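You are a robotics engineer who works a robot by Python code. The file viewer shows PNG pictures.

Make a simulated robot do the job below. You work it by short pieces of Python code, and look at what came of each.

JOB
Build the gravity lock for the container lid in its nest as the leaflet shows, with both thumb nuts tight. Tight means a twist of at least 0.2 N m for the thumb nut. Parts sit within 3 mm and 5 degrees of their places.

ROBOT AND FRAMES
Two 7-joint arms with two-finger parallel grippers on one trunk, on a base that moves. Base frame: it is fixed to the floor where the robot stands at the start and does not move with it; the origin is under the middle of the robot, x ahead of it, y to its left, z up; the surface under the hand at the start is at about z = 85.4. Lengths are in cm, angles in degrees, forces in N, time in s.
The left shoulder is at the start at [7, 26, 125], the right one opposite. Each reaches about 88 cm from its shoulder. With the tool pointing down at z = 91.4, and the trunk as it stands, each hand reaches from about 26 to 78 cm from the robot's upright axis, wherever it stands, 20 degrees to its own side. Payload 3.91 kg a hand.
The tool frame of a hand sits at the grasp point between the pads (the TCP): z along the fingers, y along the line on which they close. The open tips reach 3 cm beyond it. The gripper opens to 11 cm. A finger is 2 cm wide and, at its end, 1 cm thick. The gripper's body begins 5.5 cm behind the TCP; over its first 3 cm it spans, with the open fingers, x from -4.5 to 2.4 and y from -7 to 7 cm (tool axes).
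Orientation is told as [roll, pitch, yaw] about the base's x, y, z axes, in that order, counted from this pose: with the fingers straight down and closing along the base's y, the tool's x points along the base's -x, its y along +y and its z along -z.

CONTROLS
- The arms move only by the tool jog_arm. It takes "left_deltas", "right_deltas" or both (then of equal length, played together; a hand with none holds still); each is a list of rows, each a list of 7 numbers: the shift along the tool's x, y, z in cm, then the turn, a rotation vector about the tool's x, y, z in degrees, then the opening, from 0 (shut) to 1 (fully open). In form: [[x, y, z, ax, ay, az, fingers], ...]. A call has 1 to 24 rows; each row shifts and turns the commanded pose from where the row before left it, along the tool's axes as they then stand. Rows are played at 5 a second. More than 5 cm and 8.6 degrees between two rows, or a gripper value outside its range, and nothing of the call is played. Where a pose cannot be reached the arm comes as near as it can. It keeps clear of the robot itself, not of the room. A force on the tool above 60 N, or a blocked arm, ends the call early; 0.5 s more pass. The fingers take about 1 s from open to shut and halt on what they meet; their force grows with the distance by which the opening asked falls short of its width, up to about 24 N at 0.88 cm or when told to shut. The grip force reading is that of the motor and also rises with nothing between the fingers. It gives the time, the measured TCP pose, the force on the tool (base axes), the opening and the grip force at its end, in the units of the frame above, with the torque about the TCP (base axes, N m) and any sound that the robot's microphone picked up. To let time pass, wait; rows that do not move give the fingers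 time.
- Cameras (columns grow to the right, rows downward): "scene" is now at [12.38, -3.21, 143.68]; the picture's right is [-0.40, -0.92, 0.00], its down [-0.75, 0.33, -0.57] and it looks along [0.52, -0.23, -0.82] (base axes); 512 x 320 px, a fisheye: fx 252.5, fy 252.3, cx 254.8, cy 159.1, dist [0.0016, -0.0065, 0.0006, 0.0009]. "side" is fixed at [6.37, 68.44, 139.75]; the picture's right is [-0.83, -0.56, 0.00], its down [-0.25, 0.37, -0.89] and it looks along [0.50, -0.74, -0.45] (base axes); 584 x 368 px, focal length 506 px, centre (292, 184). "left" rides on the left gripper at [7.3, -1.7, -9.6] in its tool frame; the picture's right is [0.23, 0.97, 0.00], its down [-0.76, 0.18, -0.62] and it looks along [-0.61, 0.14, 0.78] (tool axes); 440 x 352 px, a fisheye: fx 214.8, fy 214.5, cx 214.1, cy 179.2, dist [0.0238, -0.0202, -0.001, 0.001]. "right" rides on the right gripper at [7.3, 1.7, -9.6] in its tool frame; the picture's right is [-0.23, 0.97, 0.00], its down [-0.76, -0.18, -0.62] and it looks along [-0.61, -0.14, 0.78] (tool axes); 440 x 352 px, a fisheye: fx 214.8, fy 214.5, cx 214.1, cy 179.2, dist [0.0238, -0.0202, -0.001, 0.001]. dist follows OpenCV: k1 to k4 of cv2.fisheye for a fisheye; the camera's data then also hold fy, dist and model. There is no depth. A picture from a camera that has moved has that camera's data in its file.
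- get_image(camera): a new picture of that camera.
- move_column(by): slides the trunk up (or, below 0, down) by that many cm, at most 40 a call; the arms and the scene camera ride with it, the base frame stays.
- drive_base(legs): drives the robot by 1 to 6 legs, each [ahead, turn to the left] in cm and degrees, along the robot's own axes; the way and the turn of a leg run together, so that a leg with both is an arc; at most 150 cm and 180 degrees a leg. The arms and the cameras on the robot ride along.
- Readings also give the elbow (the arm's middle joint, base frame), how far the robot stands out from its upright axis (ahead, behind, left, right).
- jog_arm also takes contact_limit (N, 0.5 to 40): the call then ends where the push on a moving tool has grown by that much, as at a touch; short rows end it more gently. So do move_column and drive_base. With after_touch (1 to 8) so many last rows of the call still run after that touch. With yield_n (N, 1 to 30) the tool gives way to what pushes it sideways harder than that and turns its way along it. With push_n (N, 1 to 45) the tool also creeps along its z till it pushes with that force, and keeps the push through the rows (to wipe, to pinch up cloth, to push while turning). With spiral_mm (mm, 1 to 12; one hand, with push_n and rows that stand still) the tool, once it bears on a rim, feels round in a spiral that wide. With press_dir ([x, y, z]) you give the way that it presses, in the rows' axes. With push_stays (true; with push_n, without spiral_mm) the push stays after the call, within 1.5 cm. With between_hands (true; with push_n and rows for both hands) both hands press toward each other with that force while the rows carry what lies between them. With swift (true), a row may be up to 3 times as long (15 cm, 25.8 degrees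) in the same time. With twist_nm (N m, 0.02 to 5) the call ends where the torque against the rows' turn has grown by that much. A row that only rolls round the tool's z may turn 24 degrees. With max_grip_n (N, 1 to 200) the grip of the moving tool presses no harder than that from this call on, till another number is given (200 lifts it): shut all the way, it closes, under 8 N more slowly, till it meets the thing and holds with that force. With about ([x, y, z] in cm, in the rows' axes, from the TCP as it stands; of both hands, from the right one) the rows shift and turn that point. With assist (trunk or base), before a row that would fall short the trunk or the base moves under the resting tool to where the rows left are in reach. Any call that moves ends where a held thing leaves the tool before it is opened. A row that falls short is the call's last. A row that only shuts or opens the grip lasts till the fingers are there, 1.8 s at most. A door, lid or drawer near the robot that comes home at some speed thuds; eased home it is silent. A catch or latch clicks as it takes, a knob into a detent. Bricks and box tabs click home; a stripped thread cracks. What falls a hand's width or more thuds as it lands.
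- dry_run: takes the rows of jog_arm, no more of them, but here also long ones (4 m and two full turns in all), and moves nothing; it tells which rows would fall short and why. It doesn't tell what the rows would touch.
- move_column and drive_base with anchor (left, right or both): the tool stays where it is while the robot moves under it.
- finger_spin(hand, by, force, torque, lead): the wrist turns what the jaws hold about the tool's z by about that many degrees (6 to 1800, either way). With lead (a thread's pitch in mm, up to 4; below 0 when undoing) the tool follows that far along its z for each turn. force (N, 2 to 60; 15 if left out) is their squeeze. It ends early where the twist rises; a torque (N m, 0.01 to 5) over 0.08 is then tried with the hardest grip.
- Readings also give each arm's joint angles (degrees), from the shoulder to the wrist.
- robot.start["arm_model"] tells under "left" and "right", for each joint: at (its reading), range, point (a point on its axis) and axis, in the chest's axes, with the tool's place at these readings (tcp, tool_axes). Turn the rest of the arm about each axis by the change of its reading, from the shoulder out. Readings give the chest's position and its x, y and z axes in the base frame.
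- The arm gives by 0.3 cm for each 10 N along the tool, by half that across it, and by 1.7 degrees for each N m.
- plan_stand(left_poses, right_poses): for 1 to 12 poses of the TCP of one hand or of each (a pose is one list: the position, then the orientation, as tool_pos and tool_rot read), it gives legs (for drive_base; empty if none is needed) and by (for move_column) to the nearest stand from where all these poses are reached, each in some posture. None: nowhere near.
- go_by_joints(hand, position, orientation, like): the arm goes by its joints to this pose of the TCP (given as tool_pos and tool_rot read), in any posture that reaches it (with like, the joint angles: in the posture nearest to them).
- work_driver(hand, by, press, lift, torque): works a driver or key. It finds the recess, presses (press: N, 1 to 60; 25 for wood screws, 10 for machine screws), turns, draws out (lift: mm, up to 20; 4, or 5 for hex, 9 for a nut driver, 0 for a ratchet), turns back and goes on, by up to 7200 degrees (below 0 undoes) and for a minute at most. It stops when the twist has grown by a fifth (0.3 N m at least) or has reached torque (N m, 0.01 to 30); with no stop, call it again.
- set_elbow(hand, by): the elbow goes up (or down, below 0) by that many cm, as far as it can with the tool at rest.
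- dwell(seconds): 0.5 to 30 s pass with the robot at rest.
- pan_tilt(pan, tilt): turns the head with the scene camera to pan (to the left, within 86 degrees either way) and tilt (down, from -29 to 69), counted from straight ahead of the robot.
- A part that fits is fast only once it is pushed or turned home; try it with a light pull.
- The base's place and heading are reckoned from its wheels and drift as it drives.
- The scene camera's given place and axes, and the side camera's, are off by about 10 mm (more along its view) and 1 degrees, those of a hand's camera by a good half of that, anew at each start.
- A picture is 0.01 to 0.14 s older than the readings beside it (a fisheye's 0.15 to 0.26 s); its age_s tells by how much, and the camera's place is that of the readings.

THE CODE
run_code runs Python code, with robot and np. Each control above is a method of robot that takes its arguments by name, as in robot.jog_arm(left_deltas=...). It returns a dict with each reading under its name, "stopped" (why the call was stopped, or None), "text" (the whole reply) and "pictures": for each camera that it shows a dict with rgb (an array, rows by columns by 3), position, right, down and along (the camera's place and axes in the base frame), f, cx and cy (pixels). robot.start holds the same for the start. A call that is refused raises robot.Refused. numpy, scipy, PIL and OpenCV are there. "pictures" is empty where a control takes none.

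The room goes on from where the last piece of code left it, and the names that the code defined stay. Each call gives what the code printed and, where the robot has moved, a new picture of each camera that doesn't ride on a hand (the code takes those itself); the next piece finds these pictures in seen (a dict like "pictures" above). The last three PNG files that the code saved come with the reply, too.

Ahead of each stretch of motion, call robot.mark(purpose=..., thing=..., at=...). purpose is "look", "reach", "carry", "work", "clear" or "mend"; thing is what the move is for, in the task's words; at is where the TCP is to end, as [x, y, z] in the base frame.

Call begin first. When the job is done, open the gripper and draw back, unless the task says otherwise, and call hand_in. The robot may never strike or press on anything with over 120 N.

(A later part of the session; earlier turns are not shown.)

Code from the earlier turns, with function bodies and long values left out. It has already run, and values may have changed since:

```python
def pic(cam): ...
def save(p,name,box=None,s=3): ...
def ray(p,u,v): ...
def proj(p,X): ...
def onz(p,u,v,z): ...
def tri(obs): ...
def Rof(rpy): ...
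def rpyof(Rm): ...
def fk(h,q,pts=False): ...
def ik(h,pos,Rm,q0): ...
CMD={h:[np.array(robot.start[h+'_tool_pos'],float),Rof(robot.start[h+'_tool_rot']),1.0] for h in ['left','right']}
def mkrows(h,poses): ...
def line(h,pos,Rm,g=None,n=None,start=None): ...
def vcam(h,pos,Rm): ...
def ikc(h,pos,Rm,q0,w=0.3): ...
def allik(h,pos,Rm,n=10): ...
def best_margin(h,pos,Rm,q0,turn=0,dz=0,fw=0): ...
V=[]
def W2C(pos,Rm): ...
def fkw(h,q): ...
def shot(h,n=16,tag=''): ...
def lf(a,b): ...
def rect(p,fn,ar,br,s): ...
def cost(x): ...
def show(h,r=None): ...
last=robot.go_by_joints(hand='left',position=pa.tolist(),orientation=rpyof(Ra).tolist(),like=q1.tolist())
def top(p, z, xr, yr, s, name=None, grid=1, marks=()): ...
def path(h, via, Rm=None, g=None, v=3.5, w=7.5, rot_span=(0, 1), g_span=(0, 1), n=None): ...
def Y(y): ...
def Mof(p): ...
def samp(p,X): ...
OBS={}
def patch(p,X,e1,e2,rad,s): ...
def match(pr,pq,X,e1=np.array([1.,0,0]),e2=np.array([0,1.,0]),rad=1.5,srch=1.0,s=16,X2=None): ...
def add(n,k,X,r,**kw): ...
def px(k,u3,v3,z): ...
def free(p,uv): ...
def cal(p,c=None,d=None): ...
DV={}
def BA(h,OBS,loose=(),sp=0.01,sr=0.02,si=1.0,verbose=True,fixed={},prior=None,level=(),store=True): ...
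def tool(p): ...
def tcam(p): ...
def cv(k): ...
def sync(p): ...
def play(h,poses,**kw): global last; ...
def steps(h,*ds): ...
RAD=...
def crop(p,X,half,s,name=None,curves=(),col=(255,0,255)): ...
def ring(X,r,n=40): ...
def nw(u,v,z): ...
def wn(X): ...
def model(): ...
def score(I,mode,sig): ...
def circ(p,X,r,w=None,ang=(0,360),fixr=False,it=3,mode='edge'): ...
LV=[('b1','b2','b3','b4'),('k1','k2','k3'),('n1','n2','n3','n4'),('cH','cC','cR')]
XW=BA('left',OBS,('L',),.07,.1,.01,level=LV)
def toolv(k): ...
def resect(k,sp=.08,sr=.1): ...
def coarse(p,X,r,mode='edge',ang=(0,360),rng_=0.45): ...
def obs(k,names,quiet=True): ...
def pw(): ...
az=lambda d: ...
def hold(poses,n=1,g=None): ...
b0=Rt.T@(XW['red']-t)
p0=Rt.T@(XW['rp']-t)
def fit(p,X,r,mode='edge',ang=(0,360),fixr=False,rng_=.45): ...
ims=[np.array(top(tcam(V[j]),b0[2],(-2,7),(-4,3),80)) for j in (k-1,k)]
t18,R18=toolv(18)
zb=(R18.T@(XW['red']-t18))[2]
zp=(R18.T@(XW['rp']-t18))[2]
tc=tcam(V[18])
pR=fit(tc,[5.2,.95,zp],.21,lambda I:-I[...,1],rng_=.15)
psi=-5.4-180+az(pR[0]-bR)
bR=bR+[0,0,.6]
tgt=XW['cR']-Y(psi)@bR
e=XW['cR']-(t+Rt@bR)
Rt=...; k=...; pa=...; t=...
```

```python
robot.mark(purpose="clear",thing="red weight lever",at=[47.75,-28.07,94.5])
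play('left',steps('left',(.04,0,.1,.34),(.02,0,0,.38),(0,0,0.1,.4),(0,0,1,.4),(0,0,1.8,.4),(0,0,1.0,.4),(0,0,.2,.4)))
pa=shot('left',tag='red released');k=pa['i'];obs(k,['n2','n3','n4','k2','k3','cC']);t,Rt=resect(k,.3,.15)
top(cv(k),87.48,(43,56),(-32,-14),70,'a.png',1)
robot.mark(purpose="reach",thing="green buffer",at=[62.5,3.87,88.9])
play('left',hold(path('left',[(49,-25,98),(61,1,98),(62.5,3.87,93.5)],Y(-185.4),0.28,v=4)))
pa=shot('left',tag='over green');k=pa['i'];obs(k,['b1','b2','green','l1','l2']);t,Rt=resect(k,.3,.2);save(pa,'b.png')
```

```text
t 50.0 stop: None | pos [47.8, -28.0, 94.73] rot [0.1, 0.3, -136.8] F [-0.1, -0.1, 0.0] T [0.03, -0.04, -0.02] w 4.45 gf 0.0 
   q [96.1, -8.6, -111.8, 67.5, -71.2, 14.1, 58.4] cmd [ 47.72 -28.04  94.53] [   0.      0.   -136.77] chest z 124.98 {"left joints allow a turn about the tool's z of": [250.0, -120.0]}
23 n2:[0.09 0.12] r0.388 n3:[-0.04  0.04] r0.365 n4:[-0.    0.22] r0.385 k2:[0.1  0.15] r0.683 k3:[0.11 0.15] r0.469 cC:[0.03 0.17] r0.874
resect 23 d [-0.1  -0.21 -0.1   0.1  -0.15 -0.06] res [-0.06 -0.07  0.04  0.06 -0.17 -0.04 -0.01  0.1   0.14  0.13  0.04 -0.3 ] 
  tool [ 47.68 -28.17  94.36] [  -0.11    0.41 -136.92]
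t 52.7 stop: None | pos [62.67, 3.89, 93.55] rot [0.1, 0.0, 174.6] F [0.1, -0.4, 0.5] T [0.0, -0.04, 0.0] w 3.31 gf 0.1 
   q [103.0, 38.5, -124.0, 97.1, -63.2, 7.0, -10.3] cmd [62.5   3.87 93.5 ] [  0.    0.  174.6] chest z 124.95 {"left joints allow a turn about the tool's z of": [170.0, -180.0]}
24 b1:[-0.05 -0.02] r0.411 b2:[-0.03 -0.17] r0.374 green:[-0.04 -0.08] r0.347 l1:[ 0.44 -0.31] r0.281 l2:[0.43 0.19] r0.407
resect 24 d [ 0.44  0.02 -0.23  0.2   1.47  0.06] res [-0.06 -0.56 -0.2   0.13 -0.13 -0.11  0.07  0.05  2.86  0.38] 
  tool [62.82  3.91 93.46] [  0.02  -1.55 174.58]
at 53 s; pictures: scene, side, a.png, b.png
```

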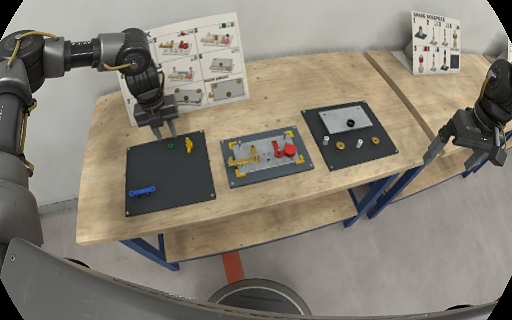

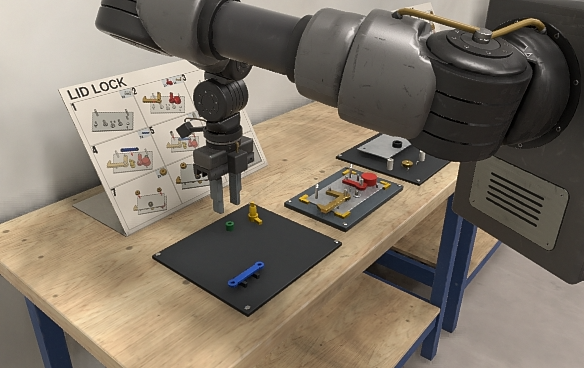

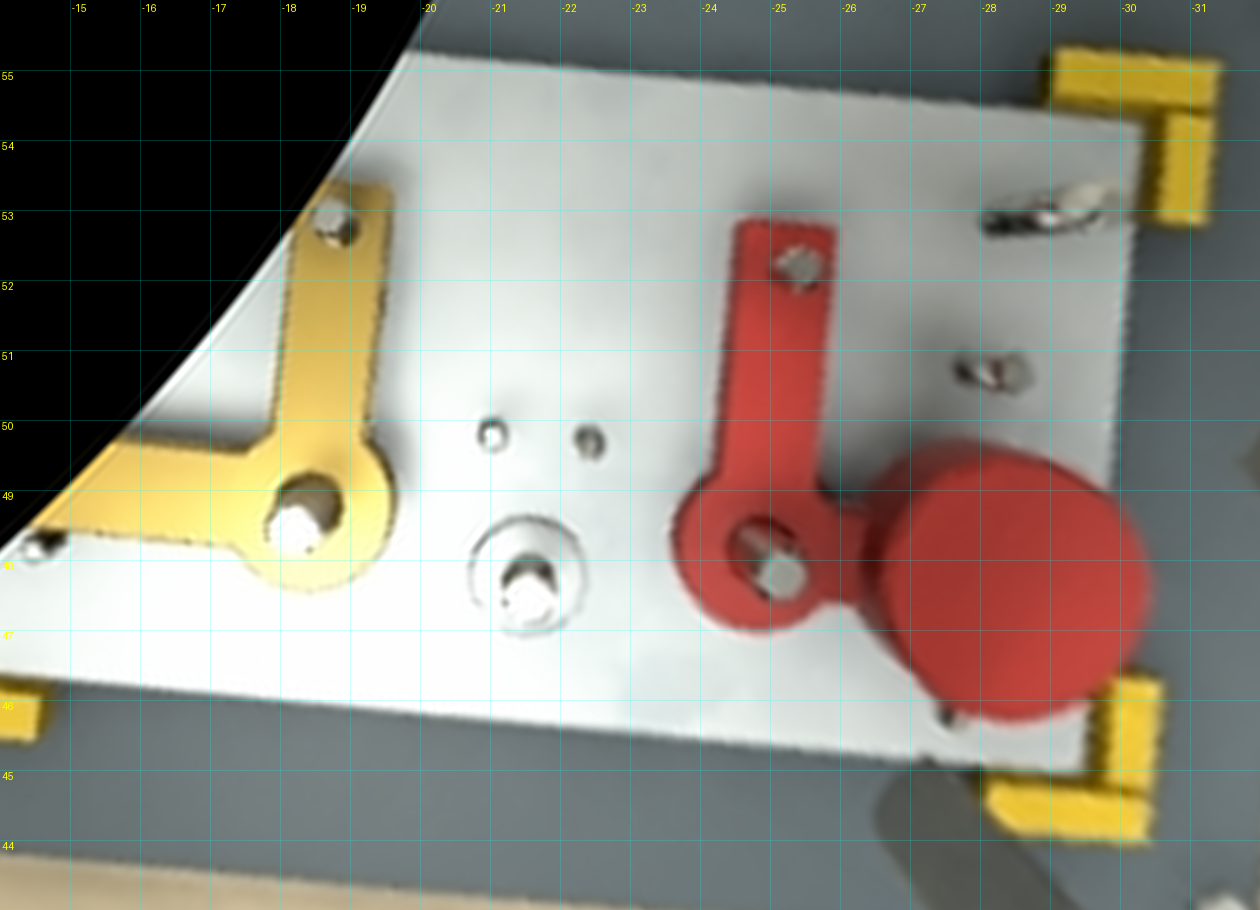

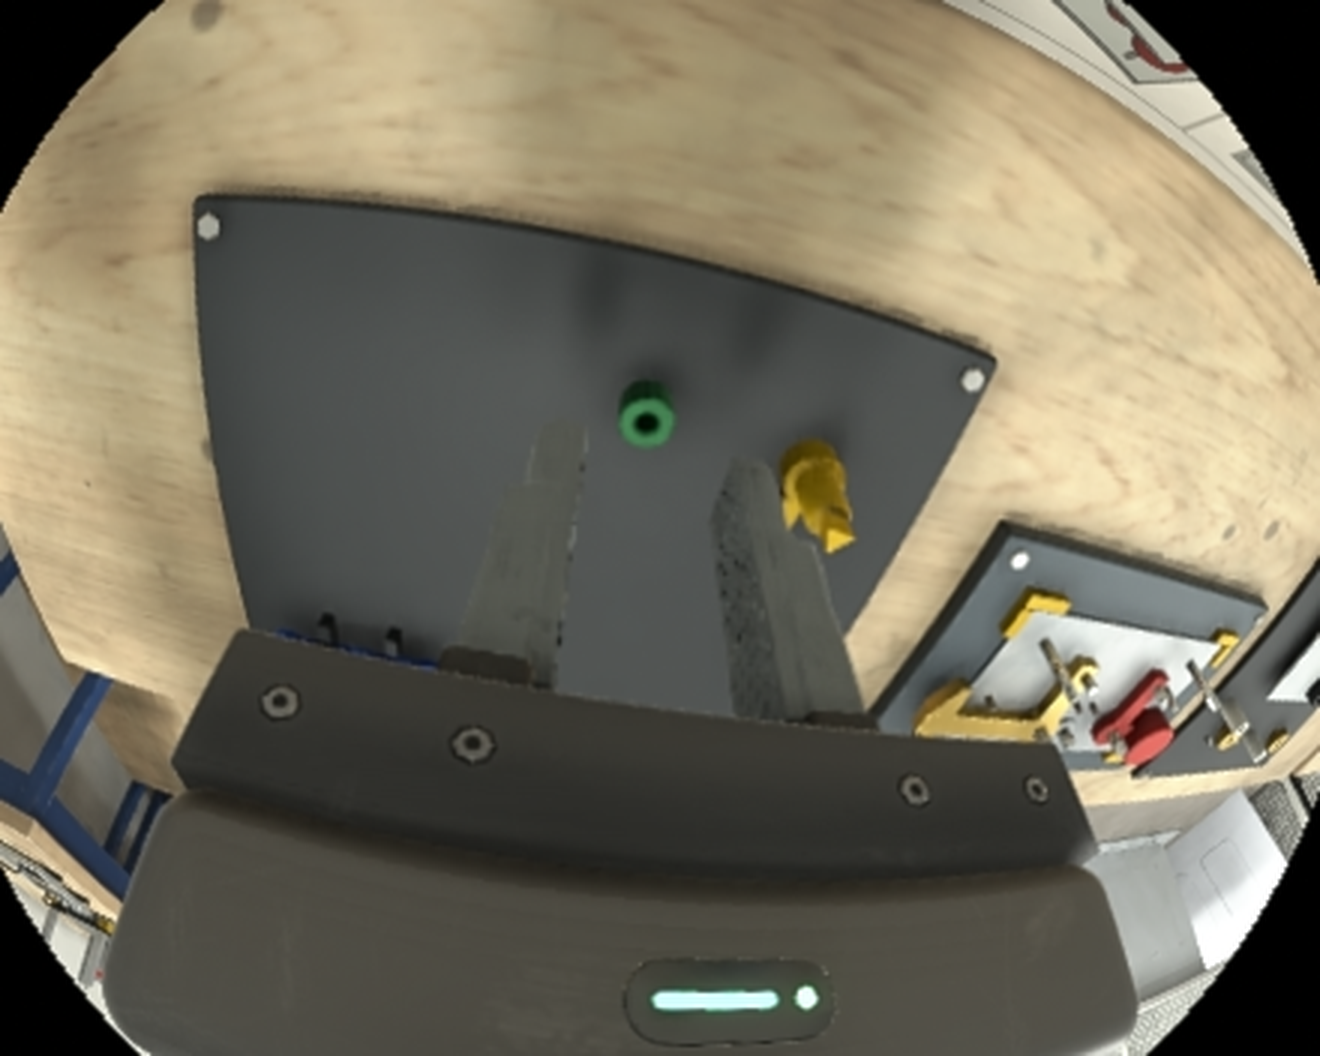

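```python
OBS['l1'].pop(24,None);OBS['l2'].pop(24,None);obs(24,['n1','k2','k3']);t,Rt=resect(24,.2,.15)
CMD['left'][0]=np.r_[t[:2],93.5]
gp=XW['green']+Y(-185.4)@[0.3,0,0]
play('left',hold(path('left',[(*gp[:2],91.5),(*gp[:2],88.9)],Y(-185.4),0.24,v=1.8),2),contact_limit=6)
pa=shot('left',tag='green astride');k=pa['i'];obs(k,['b1','b2','green','n1']);t,Rt=resect(k,.15,.15)
g0=Rt.T@(XW['green']-t);print(g0)
if abs(g0[1])<0.25 and -0.55<g0[0]<-0.1:
    play('left',steps('left',(0,0,0,0.0)))
    pa=shot('left',tag='green gripped');k=pa['i'];obs(k,['b1','b2','n1']);t,Rt=resect(k,.15,.15)
ims=[np.array(top(tcam(V[j]),g0[2],(-2,2),(-2,2),140)) for j in (k-1,k)];save(np.hstack(ims),'c.png',s=1)
ims=[np.array(top(cv(j),88.05,(49.5,54),(-30,-27),110)) for j in (19,21,22,23)];save(np.hstack(ims),'b.png',s=1)
```

```text
24 n1:[-0.07 -0.19] r0.389 k2:[-0.06 -0.23] r0.661 k3:[-0.03 -0.22] r0.463
resect 24 d [ 0.    0.09 -0.09 -0.01 -0.01 -0.03] res [-0.01 -0.18 -0.21  0.02 -0.03 -0.06  0.09  0.22  0.15 -0.11  0.01  0.07] 
  tool [62.64  3.95 93.39] [  0.08  -0.06 174.49]
t 55.0 stop: None | pos [62.49, 3.98, 89.01] rot [0.1, 0.0, 174.7] F [0.0, 0.0, -0.4] T [0.02, 0.05, 0.0] w 2.69 gf 0.0 
   q [97.3, 37.3, -124.4, 94.3, -59.7, 3.7, -11.4] cmd [62.47  3.87 88.9 ] [  0.    0.  174.6] chest z 124.95 {'left_mean force': [-0.1, 0.32, -0.08], 'right_mean force': [0.12, -0.16, -0.12], "left joints allow a turn about the tool's z of": [160.0, -190.0]}
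25 b1:[-0.03  0.05] r0.378 b2:[ 0.06 -0.05] r0.383 green:[ 0.07 -0.01] r0.327 n1:[ 0.06 -0.02] r0.366
resect 25 d [-0.01 -0.01 -0.04 -0.02  0.11 -0.18] res [ 0.03 -0.23 -0.22 -0.05  0.18 -0.08 -0.01  0.55] 
  tool [62.46  3.75 88.8 ] [ -0.04  -0.04 174.38]
[-0.3  -0.12  1.82]
t 55.6 stop: None | pos [62.51, 3.97, 88.99] rot [0.1, 0.0, 174.7] F [-1.2, 0.1, -0.1] T [-0.05, 0.02, -0.01] w 1.43 gf 24.4 
   q [97.3, 37.3, -124.4, 94.2, -59.7, 3.7, -11.4] cmd [62.47  3.87 88.9 ] [  0.    0.  174.6] chest z 124.94 {'left_mean force': [0.11, 0.16, -0.03], 'right_mean force': [0.06, 0.38, -0.11], "left joints allow a turn about the tool's z of": [160.0, -190.0]}
26 b1:[0.   0.02] r0.403 b2:[ 0.05 -0.1 ] r0.38 n1:[ 0.07 -0.07] r0.369
resect 26 d [-0.03  0.08 -0.06 -0.12  0.08 -0.1 ] res [ 0.01 -0.02 -0.06 -0.02  0.05  0.06] 
  tool [62.47  3.81 88.77] [  0.06  -0.01 174.46]
at 56 s; pictures: scene, side, c.png, b.png
```

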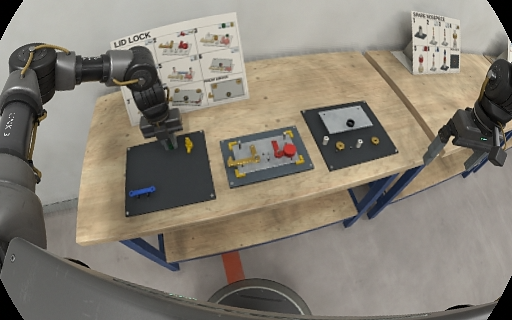

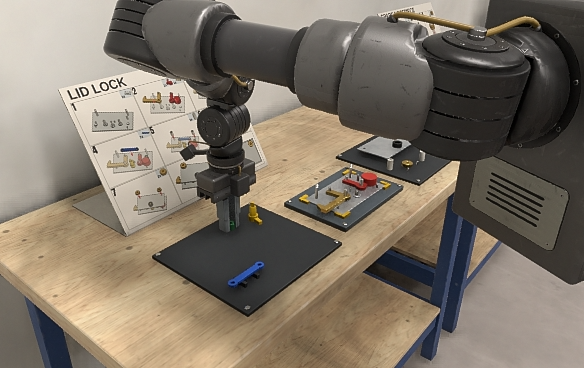

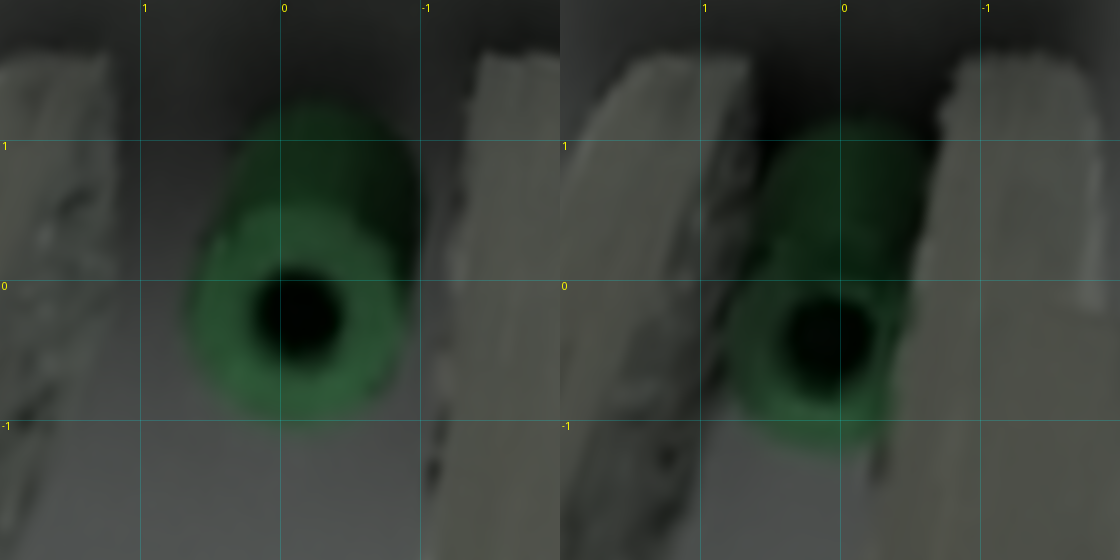

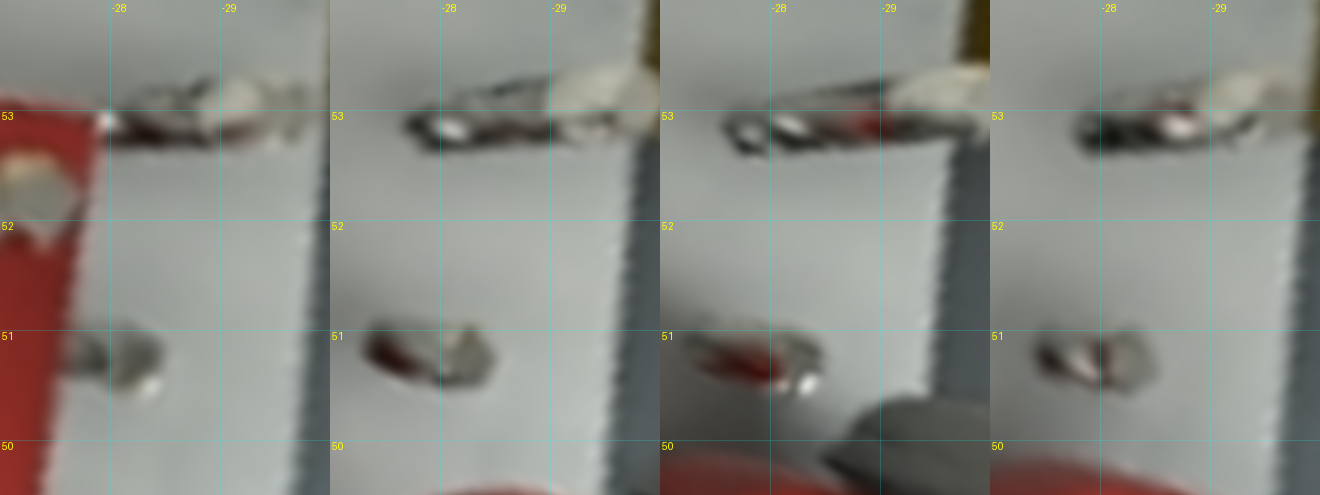

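```python
t26,R26=toolv(26);zg=t26[2]-XW['green'][2]
gT=fit(tcam(V[26]),[-.48,.08,zg],.34,'up',rng_=.15);print(gT);gT=gT[0];gB=gT+[0,0,1.2]
XW['G']=np.array([50.76,-28.2,88.05]);tgt=XW['G']-Y(-185.4)@gB;print(tgt)
CMD['left'][0]=t26.copy()
robot.mark(purpose="carry",thing="green buffer",at=[*tgt[:2],89.6])
play('left',hold(path('left',[(62.47,3.8,97),(*tgt[:2],97.5),(*tgt[:2],93.5)],Y(-185.4),v=4),2))
pa=shot('left',tag='green hover');k=pa['i'];obs(k,['n1','n2','k2','k3','cC']);t,Rt=resect(k,.15,.15)
print(fit(tcam(pa),[-.48,.08,zg],.34,'up',rng_=.15),t+Rt@gB)
save(pa,'a.png')
ims=[np.array(top(cv(k),z,(49,55),(-30,-26.5),130)) for z in (86.6,88.05,89.9)];save(np.hstack(ims),'b.png',s=1)
```

```text
(array([-0.4 ,  0.07,  1.78]), 0.315, 0.011)
[ 51.16 -28.17  91.03]
t 58.8 stop: None | pos [51.07, -28.11, 93.57] rot [0.0, 0.0, 174.6] F [-0.1, 0.0, -0.7] T [0.0, 0.0, -0.01] w 1.41 gf 23.9 
   q [96.0, -9.4, -117.4, 60.6, -67.5, 18.8, 4.8] cmd [ 51.16 -28.17  93.5 ] [  0.    0.  174.6] chest z 125.03 {'left_mean force': [0.02, -0.45, -0.01], 'right_mean force': [-0.05, -0.03, -0.05], "left joints allow a turn about the tool's z of": [200.0, -180.0]}
27 n1:[-0.02 -0.02] r0.406 n2:[0.04 0.03] r0.386 k2:[-0.01  0.  ] r0.687 k3:[-0.01 -0.01] r0.462 cC:[0. 0.] r0.879
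resect 27 d [-0.03  0.03  0.04 -0.08 -0.09 -0.03] res [-0.01 -0.08 -0.14 -0.09 -0.08 -0.05  0.15 -0.04  0.08  0.33] 
  tool [ 51.05 -28.14  93.55] [ -0.05   0.1  174.53]
(array([-0.42,  0.05,  1.78]), 0.332, 0.011) [ 50.66 -28.16  90.57]
at 59 s; pictures: scene, side, a.png, b.png
```

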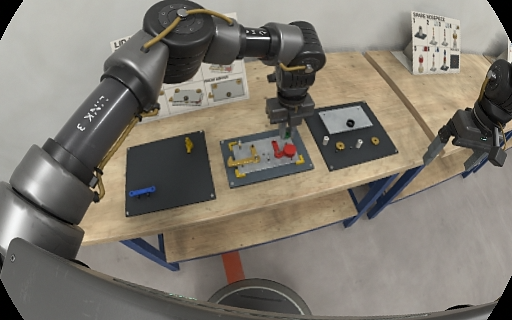

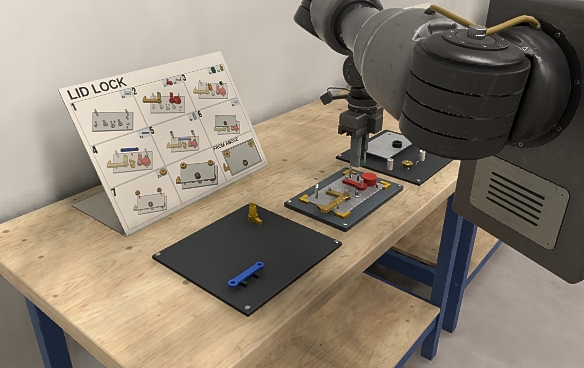

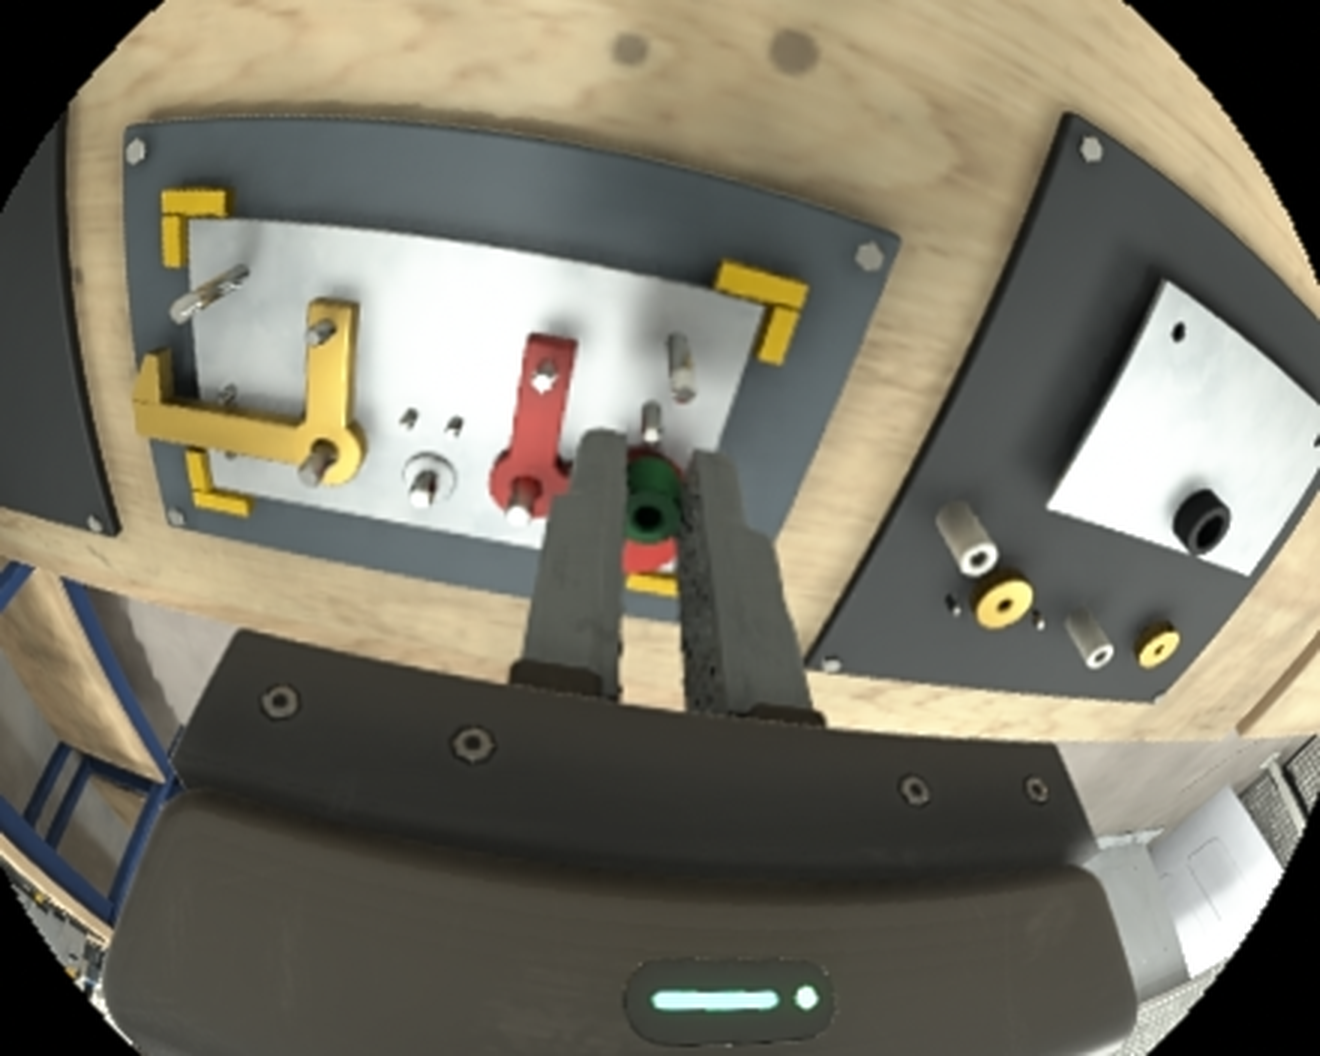

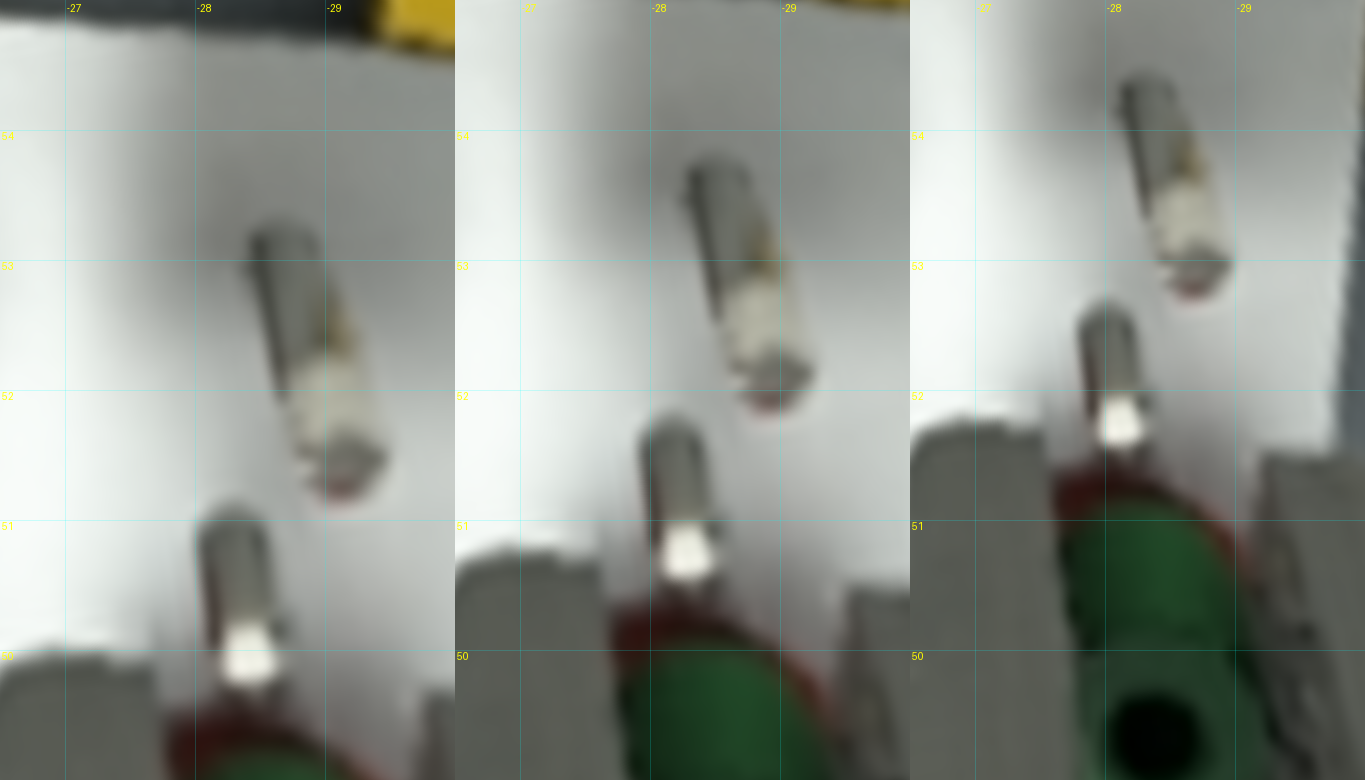

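```python
XW['G']=np.array([50.75,-28.27,88.05]);gB=np.array([-0.41,0.05,2.98])
e=XW['G']-(t+Rt@gB);print(e)
play('left',steps('left',(e[0]*.6,e[1]*.6,-.8),(e[0]*.4,e[1]*.4,-1.0),(0,0,e[2]+.2+1.8),(0,0,0),(0,0,0)))
pa=shot('left',tag='green low');k=pa['i'];obs(k,['n1','n2','k2','k3','cC']);t,Rt=resect(k,.15,.15)
e=XW['G']-(t+Rt@gB);print(e)
if np.hypot(*e[:2])<0.2:
    dz=(t+Rt@gB)[2]-86.6
    play('left',steps('left',(e[0],e[1],-.08),(0,0,-.12),(0,0,-.12),(0,0,-.15),*[(0,0,-(dz-.7)/4)]*4,*[(0,0,-.09)]*4),contact_limit=5)
    pa=shot('left',tag='green seated');k=pa['i'];obs(k,['n1','n2','k2','k3','cC']);t,Rt=resect(k,.15,.15)
    print('bottom',t+Rt@gB)
save(pa,'a.png')
```

```text
[ 0.1  -0.12 -2.52]
t 59.9 stop: None | pos [51.17, -28.25, 91.48] rot [0.1, 0.0, 174.7] F [1.1, 0.1, -0.2] T [-0.01, 0.03, -0.02] w 1.41 gf 24.3 
   q [93.5, -10.2, -118.8, 58.1, -66.1, 18.0, 3.8] cmd [ 51.27 -28.3   91.18] [  0.    0.  174.6] chest z 125.03 {'left_mean force': [0.39, 0.21, -0.17], 'right_mean force': [0.13, 0.08, 0.42], "left joints allow a turn about the tool's z of": [200.0, -180.0]}
28 n1:[-0.11  0.08] r0.411 n2:[-0.09  0.17] r0.374 k2:[-0.09  0.14] r0.681 k3:[-0.1   0.15] r0.465 cC:[-0.07  0.14] r0.869
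resect 28 d [ 0.1  -0.17  0.03  0.09  0.01 -0.02] res [-0.11 -0.11 -0.24  0.03  0.06  0.05  0.08 -0.    0.12  0.01] 
  tool [ 51.21 -28.34  91.26] [ -0.1    0.03 174.52]
[-0.05  0.08 -0.23]
t 61.6 stop: stopped in row 6 (left hand): the force on the tool changed by as much as was asked; the commanded pose now lies on the row's line, as far along as the tool got | pos [51.17, -28.12, 90.99] rot [0.1, 0.0, 174.7] F [0.1, 1.3, -0.1] T [0.0, 0.0, 0.01] w 1.41 gf 23.5 
   q [93.2, -10.2, -118.8, 58.0, -66.0, 17.8, 3.7] cmd [ 51.13 -28.25  90.91] [  0.    0.  174.6] chest z 125.03 {"left joints allow a turn about the tool's z of": [190.0, -180.0], 'stopped in row 6 (left hand)': "the force on the tool changed by as much as was asked; the commanded pose now lies on the row's line, as far along as the tool got"}
29 n1:[-0.1   0.03] r0.383 n2:[-0.07  0.02] r0.382 k2:[-0.08  0.02] r0.684 k3:[-0.06  0.04] r0.459 cC:[-0.07  0.03] r0.858
resect 29 d [ 0.09 -0.05 -0.02  0.07  0.06 -0.04] res [-0.05 -0.14 -0.07 -0.24  0.1   0.21  0.07  0.1  -0.07  0.02] 
  tool [ 51.13 -28.24  90.88] [ -0.07  -0.17 174.5 ]
bottom [ 50.7  -28.25  87.9 ]
at 62 s; pictures: scene, side, a.png
```

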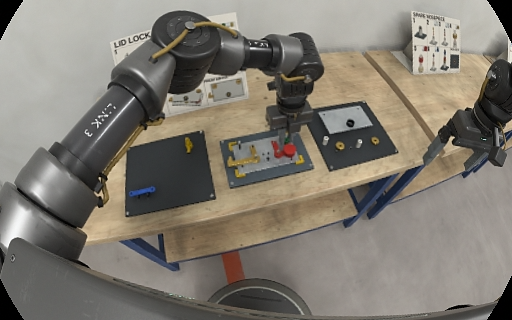

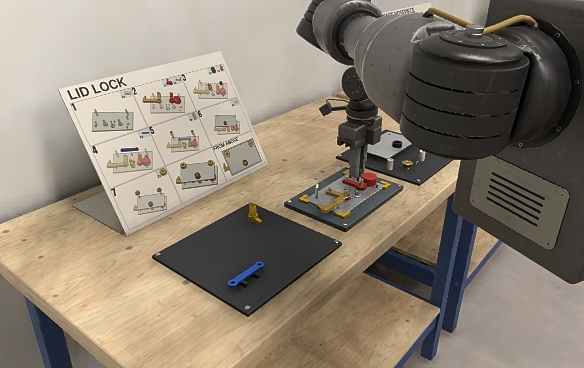

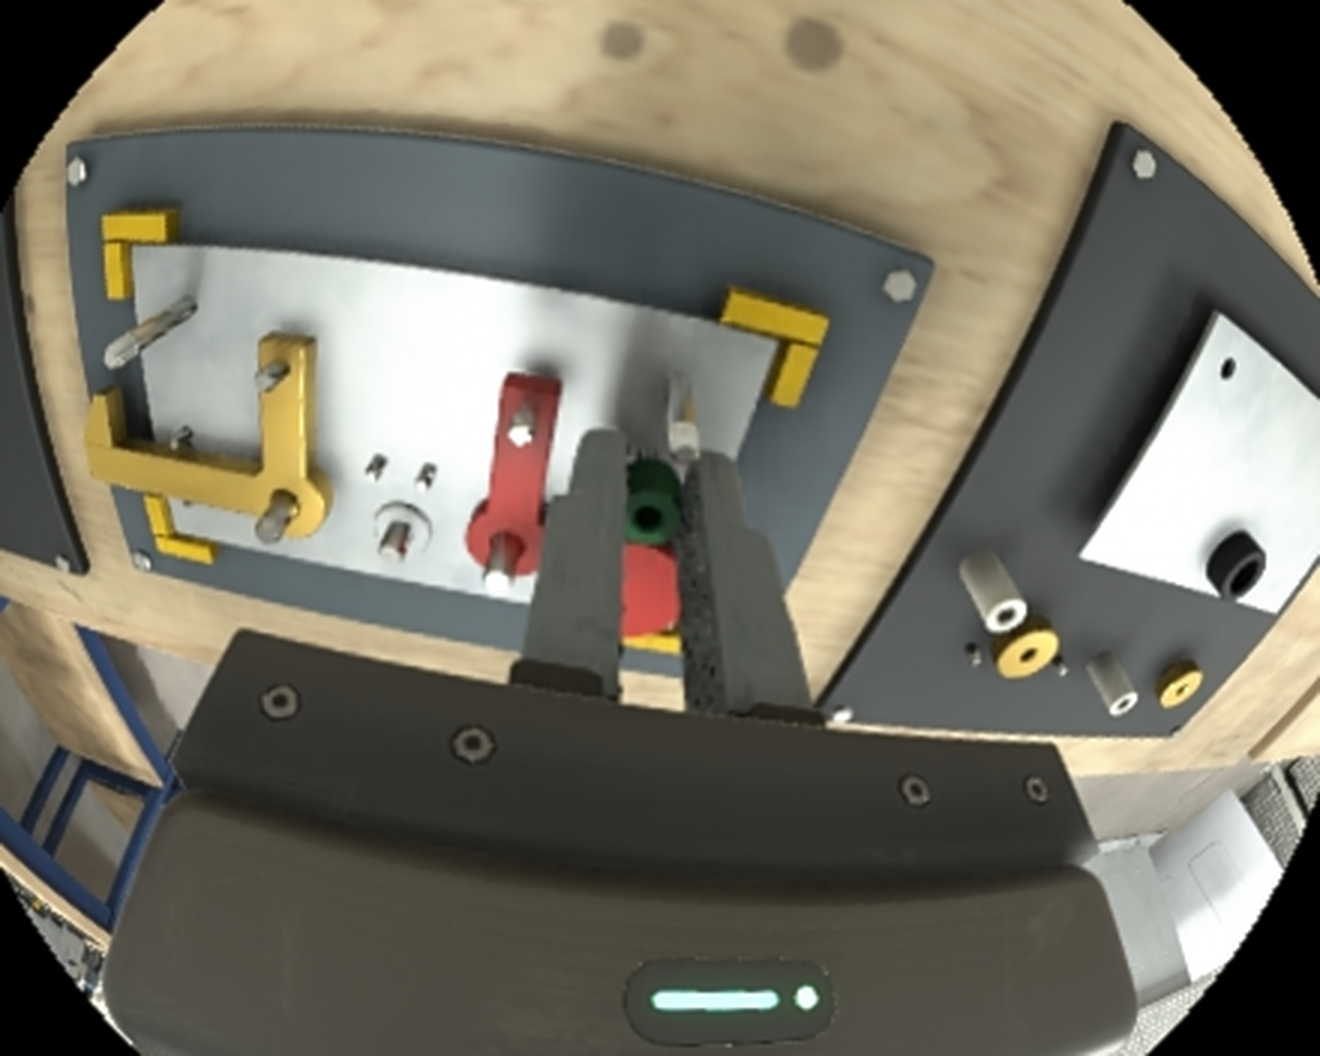

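```python
def gam(p,g=0.55): 
    im=255*(p['img']/255)**g;return dict(p,img=im.astype(np.float32),rgb=im.astype(np.uint8))
def cyl(X,r,h): return [ring(X,r),ring(np.array(X)+[0,0,h],r)]
ims=[]
for j in (25,27,28,29):
    t,Rt=toolv(j);gb=t+Rt@gB if j>25 else XW['green']-[0,0,1.2]
    ims.append(np.array(crop(gam(cv(j)),t+Rt@(gB+[.3,0,0]),(14,30),12,None,cyl(gb,.78,1.2)+cyl(XW['G']*[1,1,0]+[0,0,86.6],.29,1.35))))
save(np.hstack(ims),'a.png',s=1)
def rp(j,z,x,y): return (cv(j),*proj(cv(j),[x,y,z]))
print(tri([rp(19,88.05,50.74,-28.2),rp(21,88.05,50.76,-28.22),rp(22,88.05,50.72,-28.2),rp(23,88.05,50.73,-28.22),rp(27,88.05,50.72,-28.27)]))
ims=[np.array(top(cv(j),86.6,(49.5,52),(-29.5,-27),110)) for j in (21,22,23,27,28)];save(np.hstack(ims),'b.png',s=1)
```

```text
crop origin 202 129 scale 12
crop origin 202 129 scale 12
crop origin 202 129 scale 12
crop origin 202 129 scale 12
(array([ 50.73, -28.24,  88.  ]), [array([0.1, 0.3]), array([-0.3,  0.2]), array([0.3, 0.1]), array([0., 0.]), array([-0.3, -0.4])])
at 62 s; pictures: a.png, b.png
```

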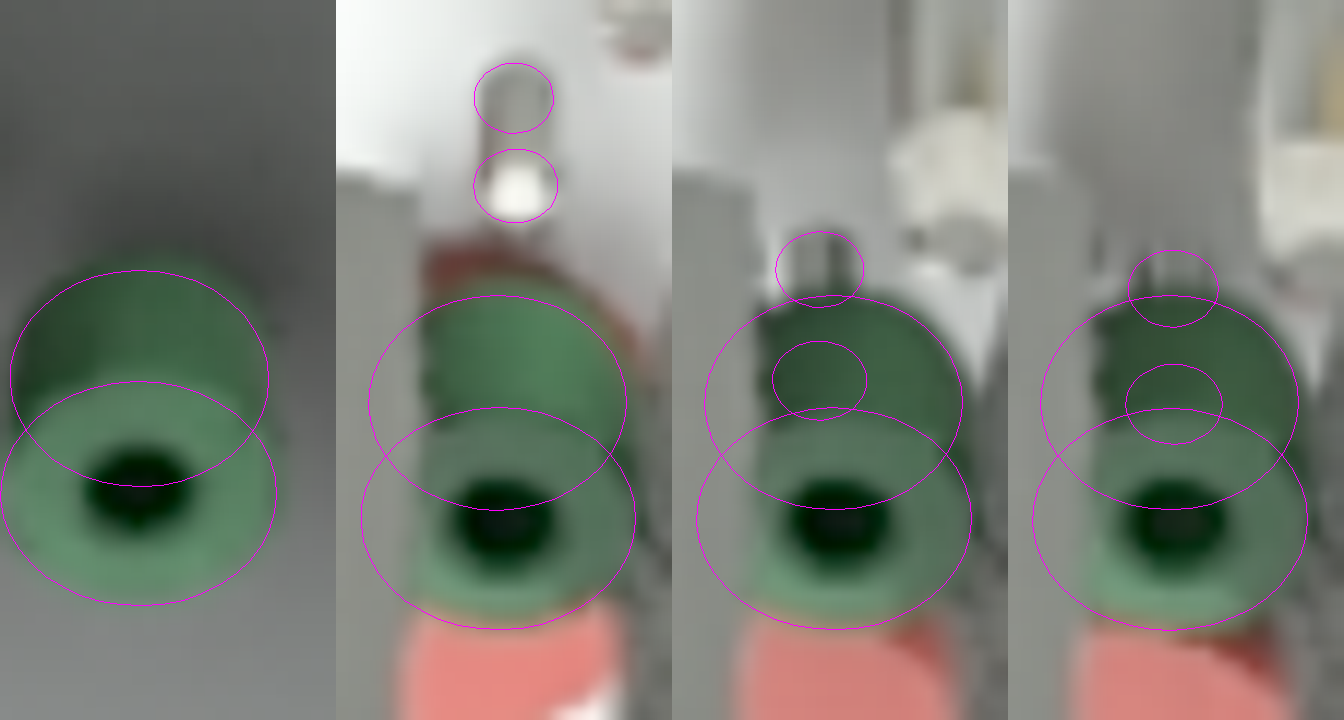

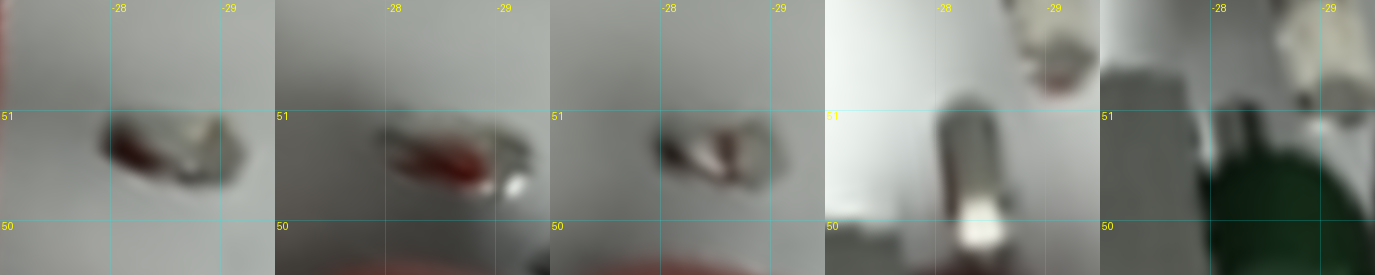

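```python
robot.mark(purpose="work",thing="green buffer",at=[51.15,-28.24,89.6])
play('left',steps('left',*[(0,0,0)]*6),push_n=12,spiral_mm=1.5)
pa=shot('left',tag='green pushed');k=pa['i'];obs(k,['n1','n2','k2','k3','cC']);t,Rt=resect(k,.15,.15)
print('bottom',t+Rt@gB,fit(tcam(pa),[-.41,.05,zg],.34,'up',rng_=.3));save(gam(pa,.8),'a.png')
```

```text
t 81.1 stop: None | pos [51.06, -28.07, 89.74] rot [0.0, 0.1, 175.3] F [-0.3, 1.8, 6.7] T [0.04, 0.11, -0.04] w 1.41 gf 24.2 
   q [90.7, -10.8, -118.0, 55.1, -66.9, 16.2, 2.3] cmd [ 51.02 -28.2   89.66] [  0.    0.1 175.3] chest z 125.11 {'left_mean force': [-1.18, -0.4, 7.06], 'right_mean force': [0.01, 0.1, 0.01], "left joints allow a turn about the tool's z of": [190.0, -180.0], 'the left tool went since the first touch': [0.0, 0.0, -0.01]}
30 n1:[-0.34  0.28] r0.407 n2:[-0.11  0.1 ] r0.391 k2:[-0.11  0.17] r0.683 k3:[-0.17  0.21] r0.446 cC:[-0.26  0.1 ] r0.901
resect 30 d [ 0.19 -0.19 -0.09  0.01  0.11 -0.59] res [ 0.02 -0.12 -0.12 -0.03  0.17 -0.17  0.08  0.23 -0.19  0.09] 
  tool [ 51.18 -28.24  89.49] [ -0.2    0.01 174.72]
bottom [ 50.76 -28.24  86.51] (array([-0.22, -0.15,  1.78]), 0.313, 0.011)
at 81 s; pictures: scene, side, a.png
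```

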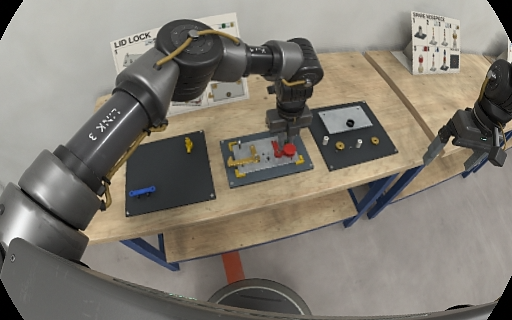

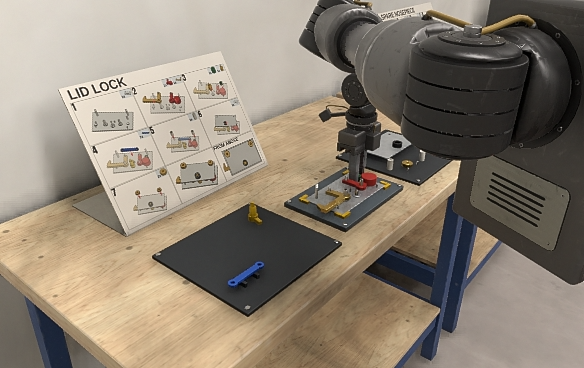

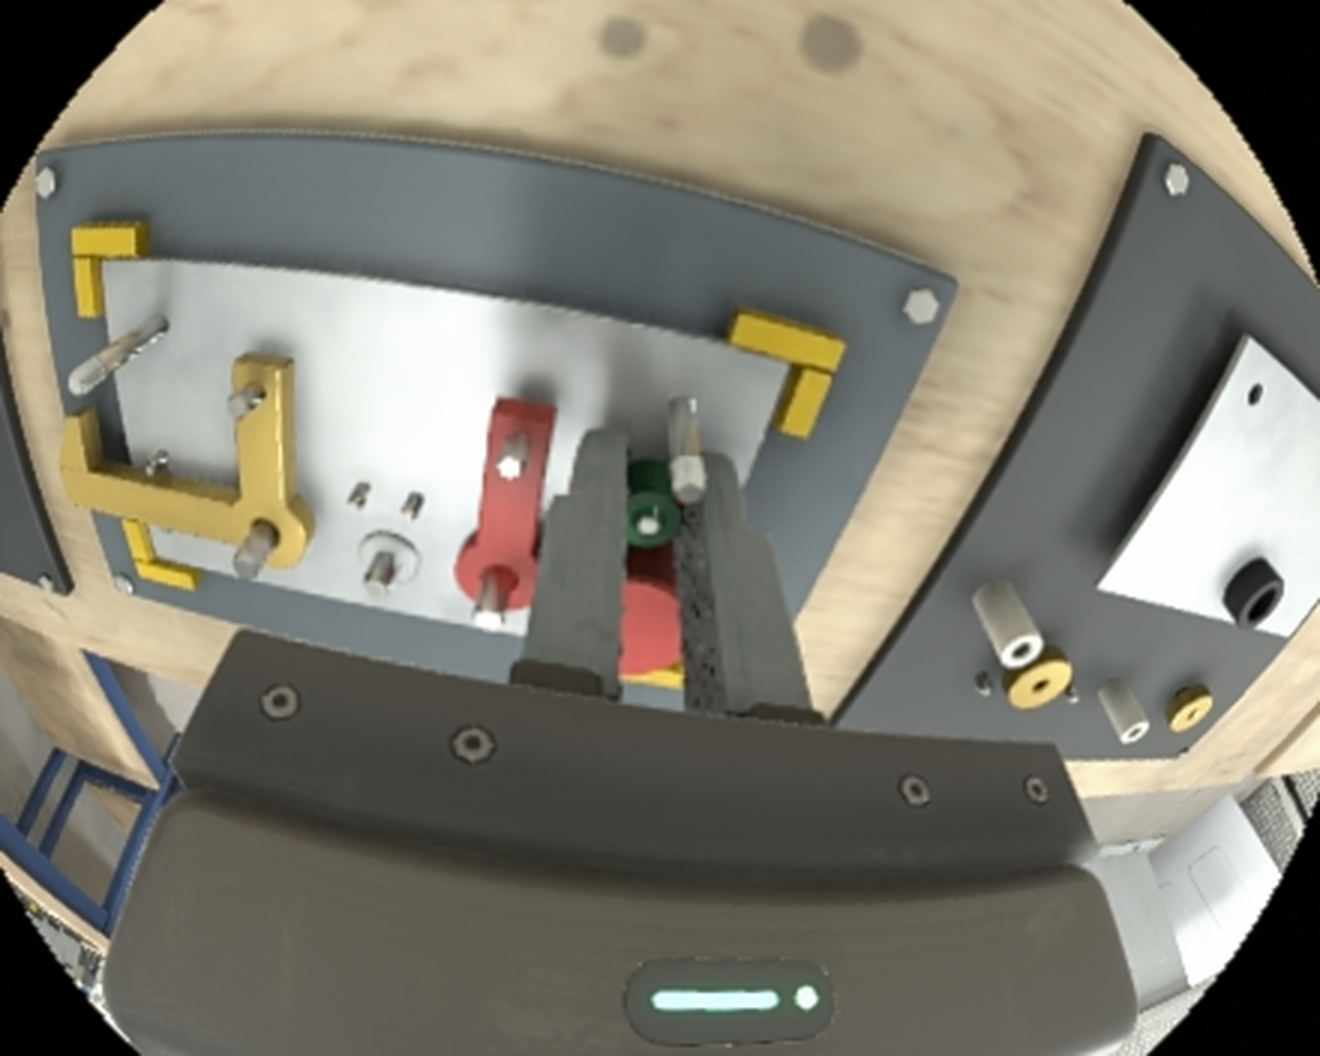

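```python
ims=[np.array(crop(cv(j),[60.3,-1.3,87.6],42,8)) for j in (8,5,24,25)]
save(np.vstack([np.hstack(ims[:2]),np.hstack(ims[2:])]),'a.png',s=1)
```

```text
crop origin 257 11 scale 8
crop origin 225 12 scale 8
crop origin 226 127 scale 8
crop origin 236 161 scale 8
at 81 s; pictures: a.png
```

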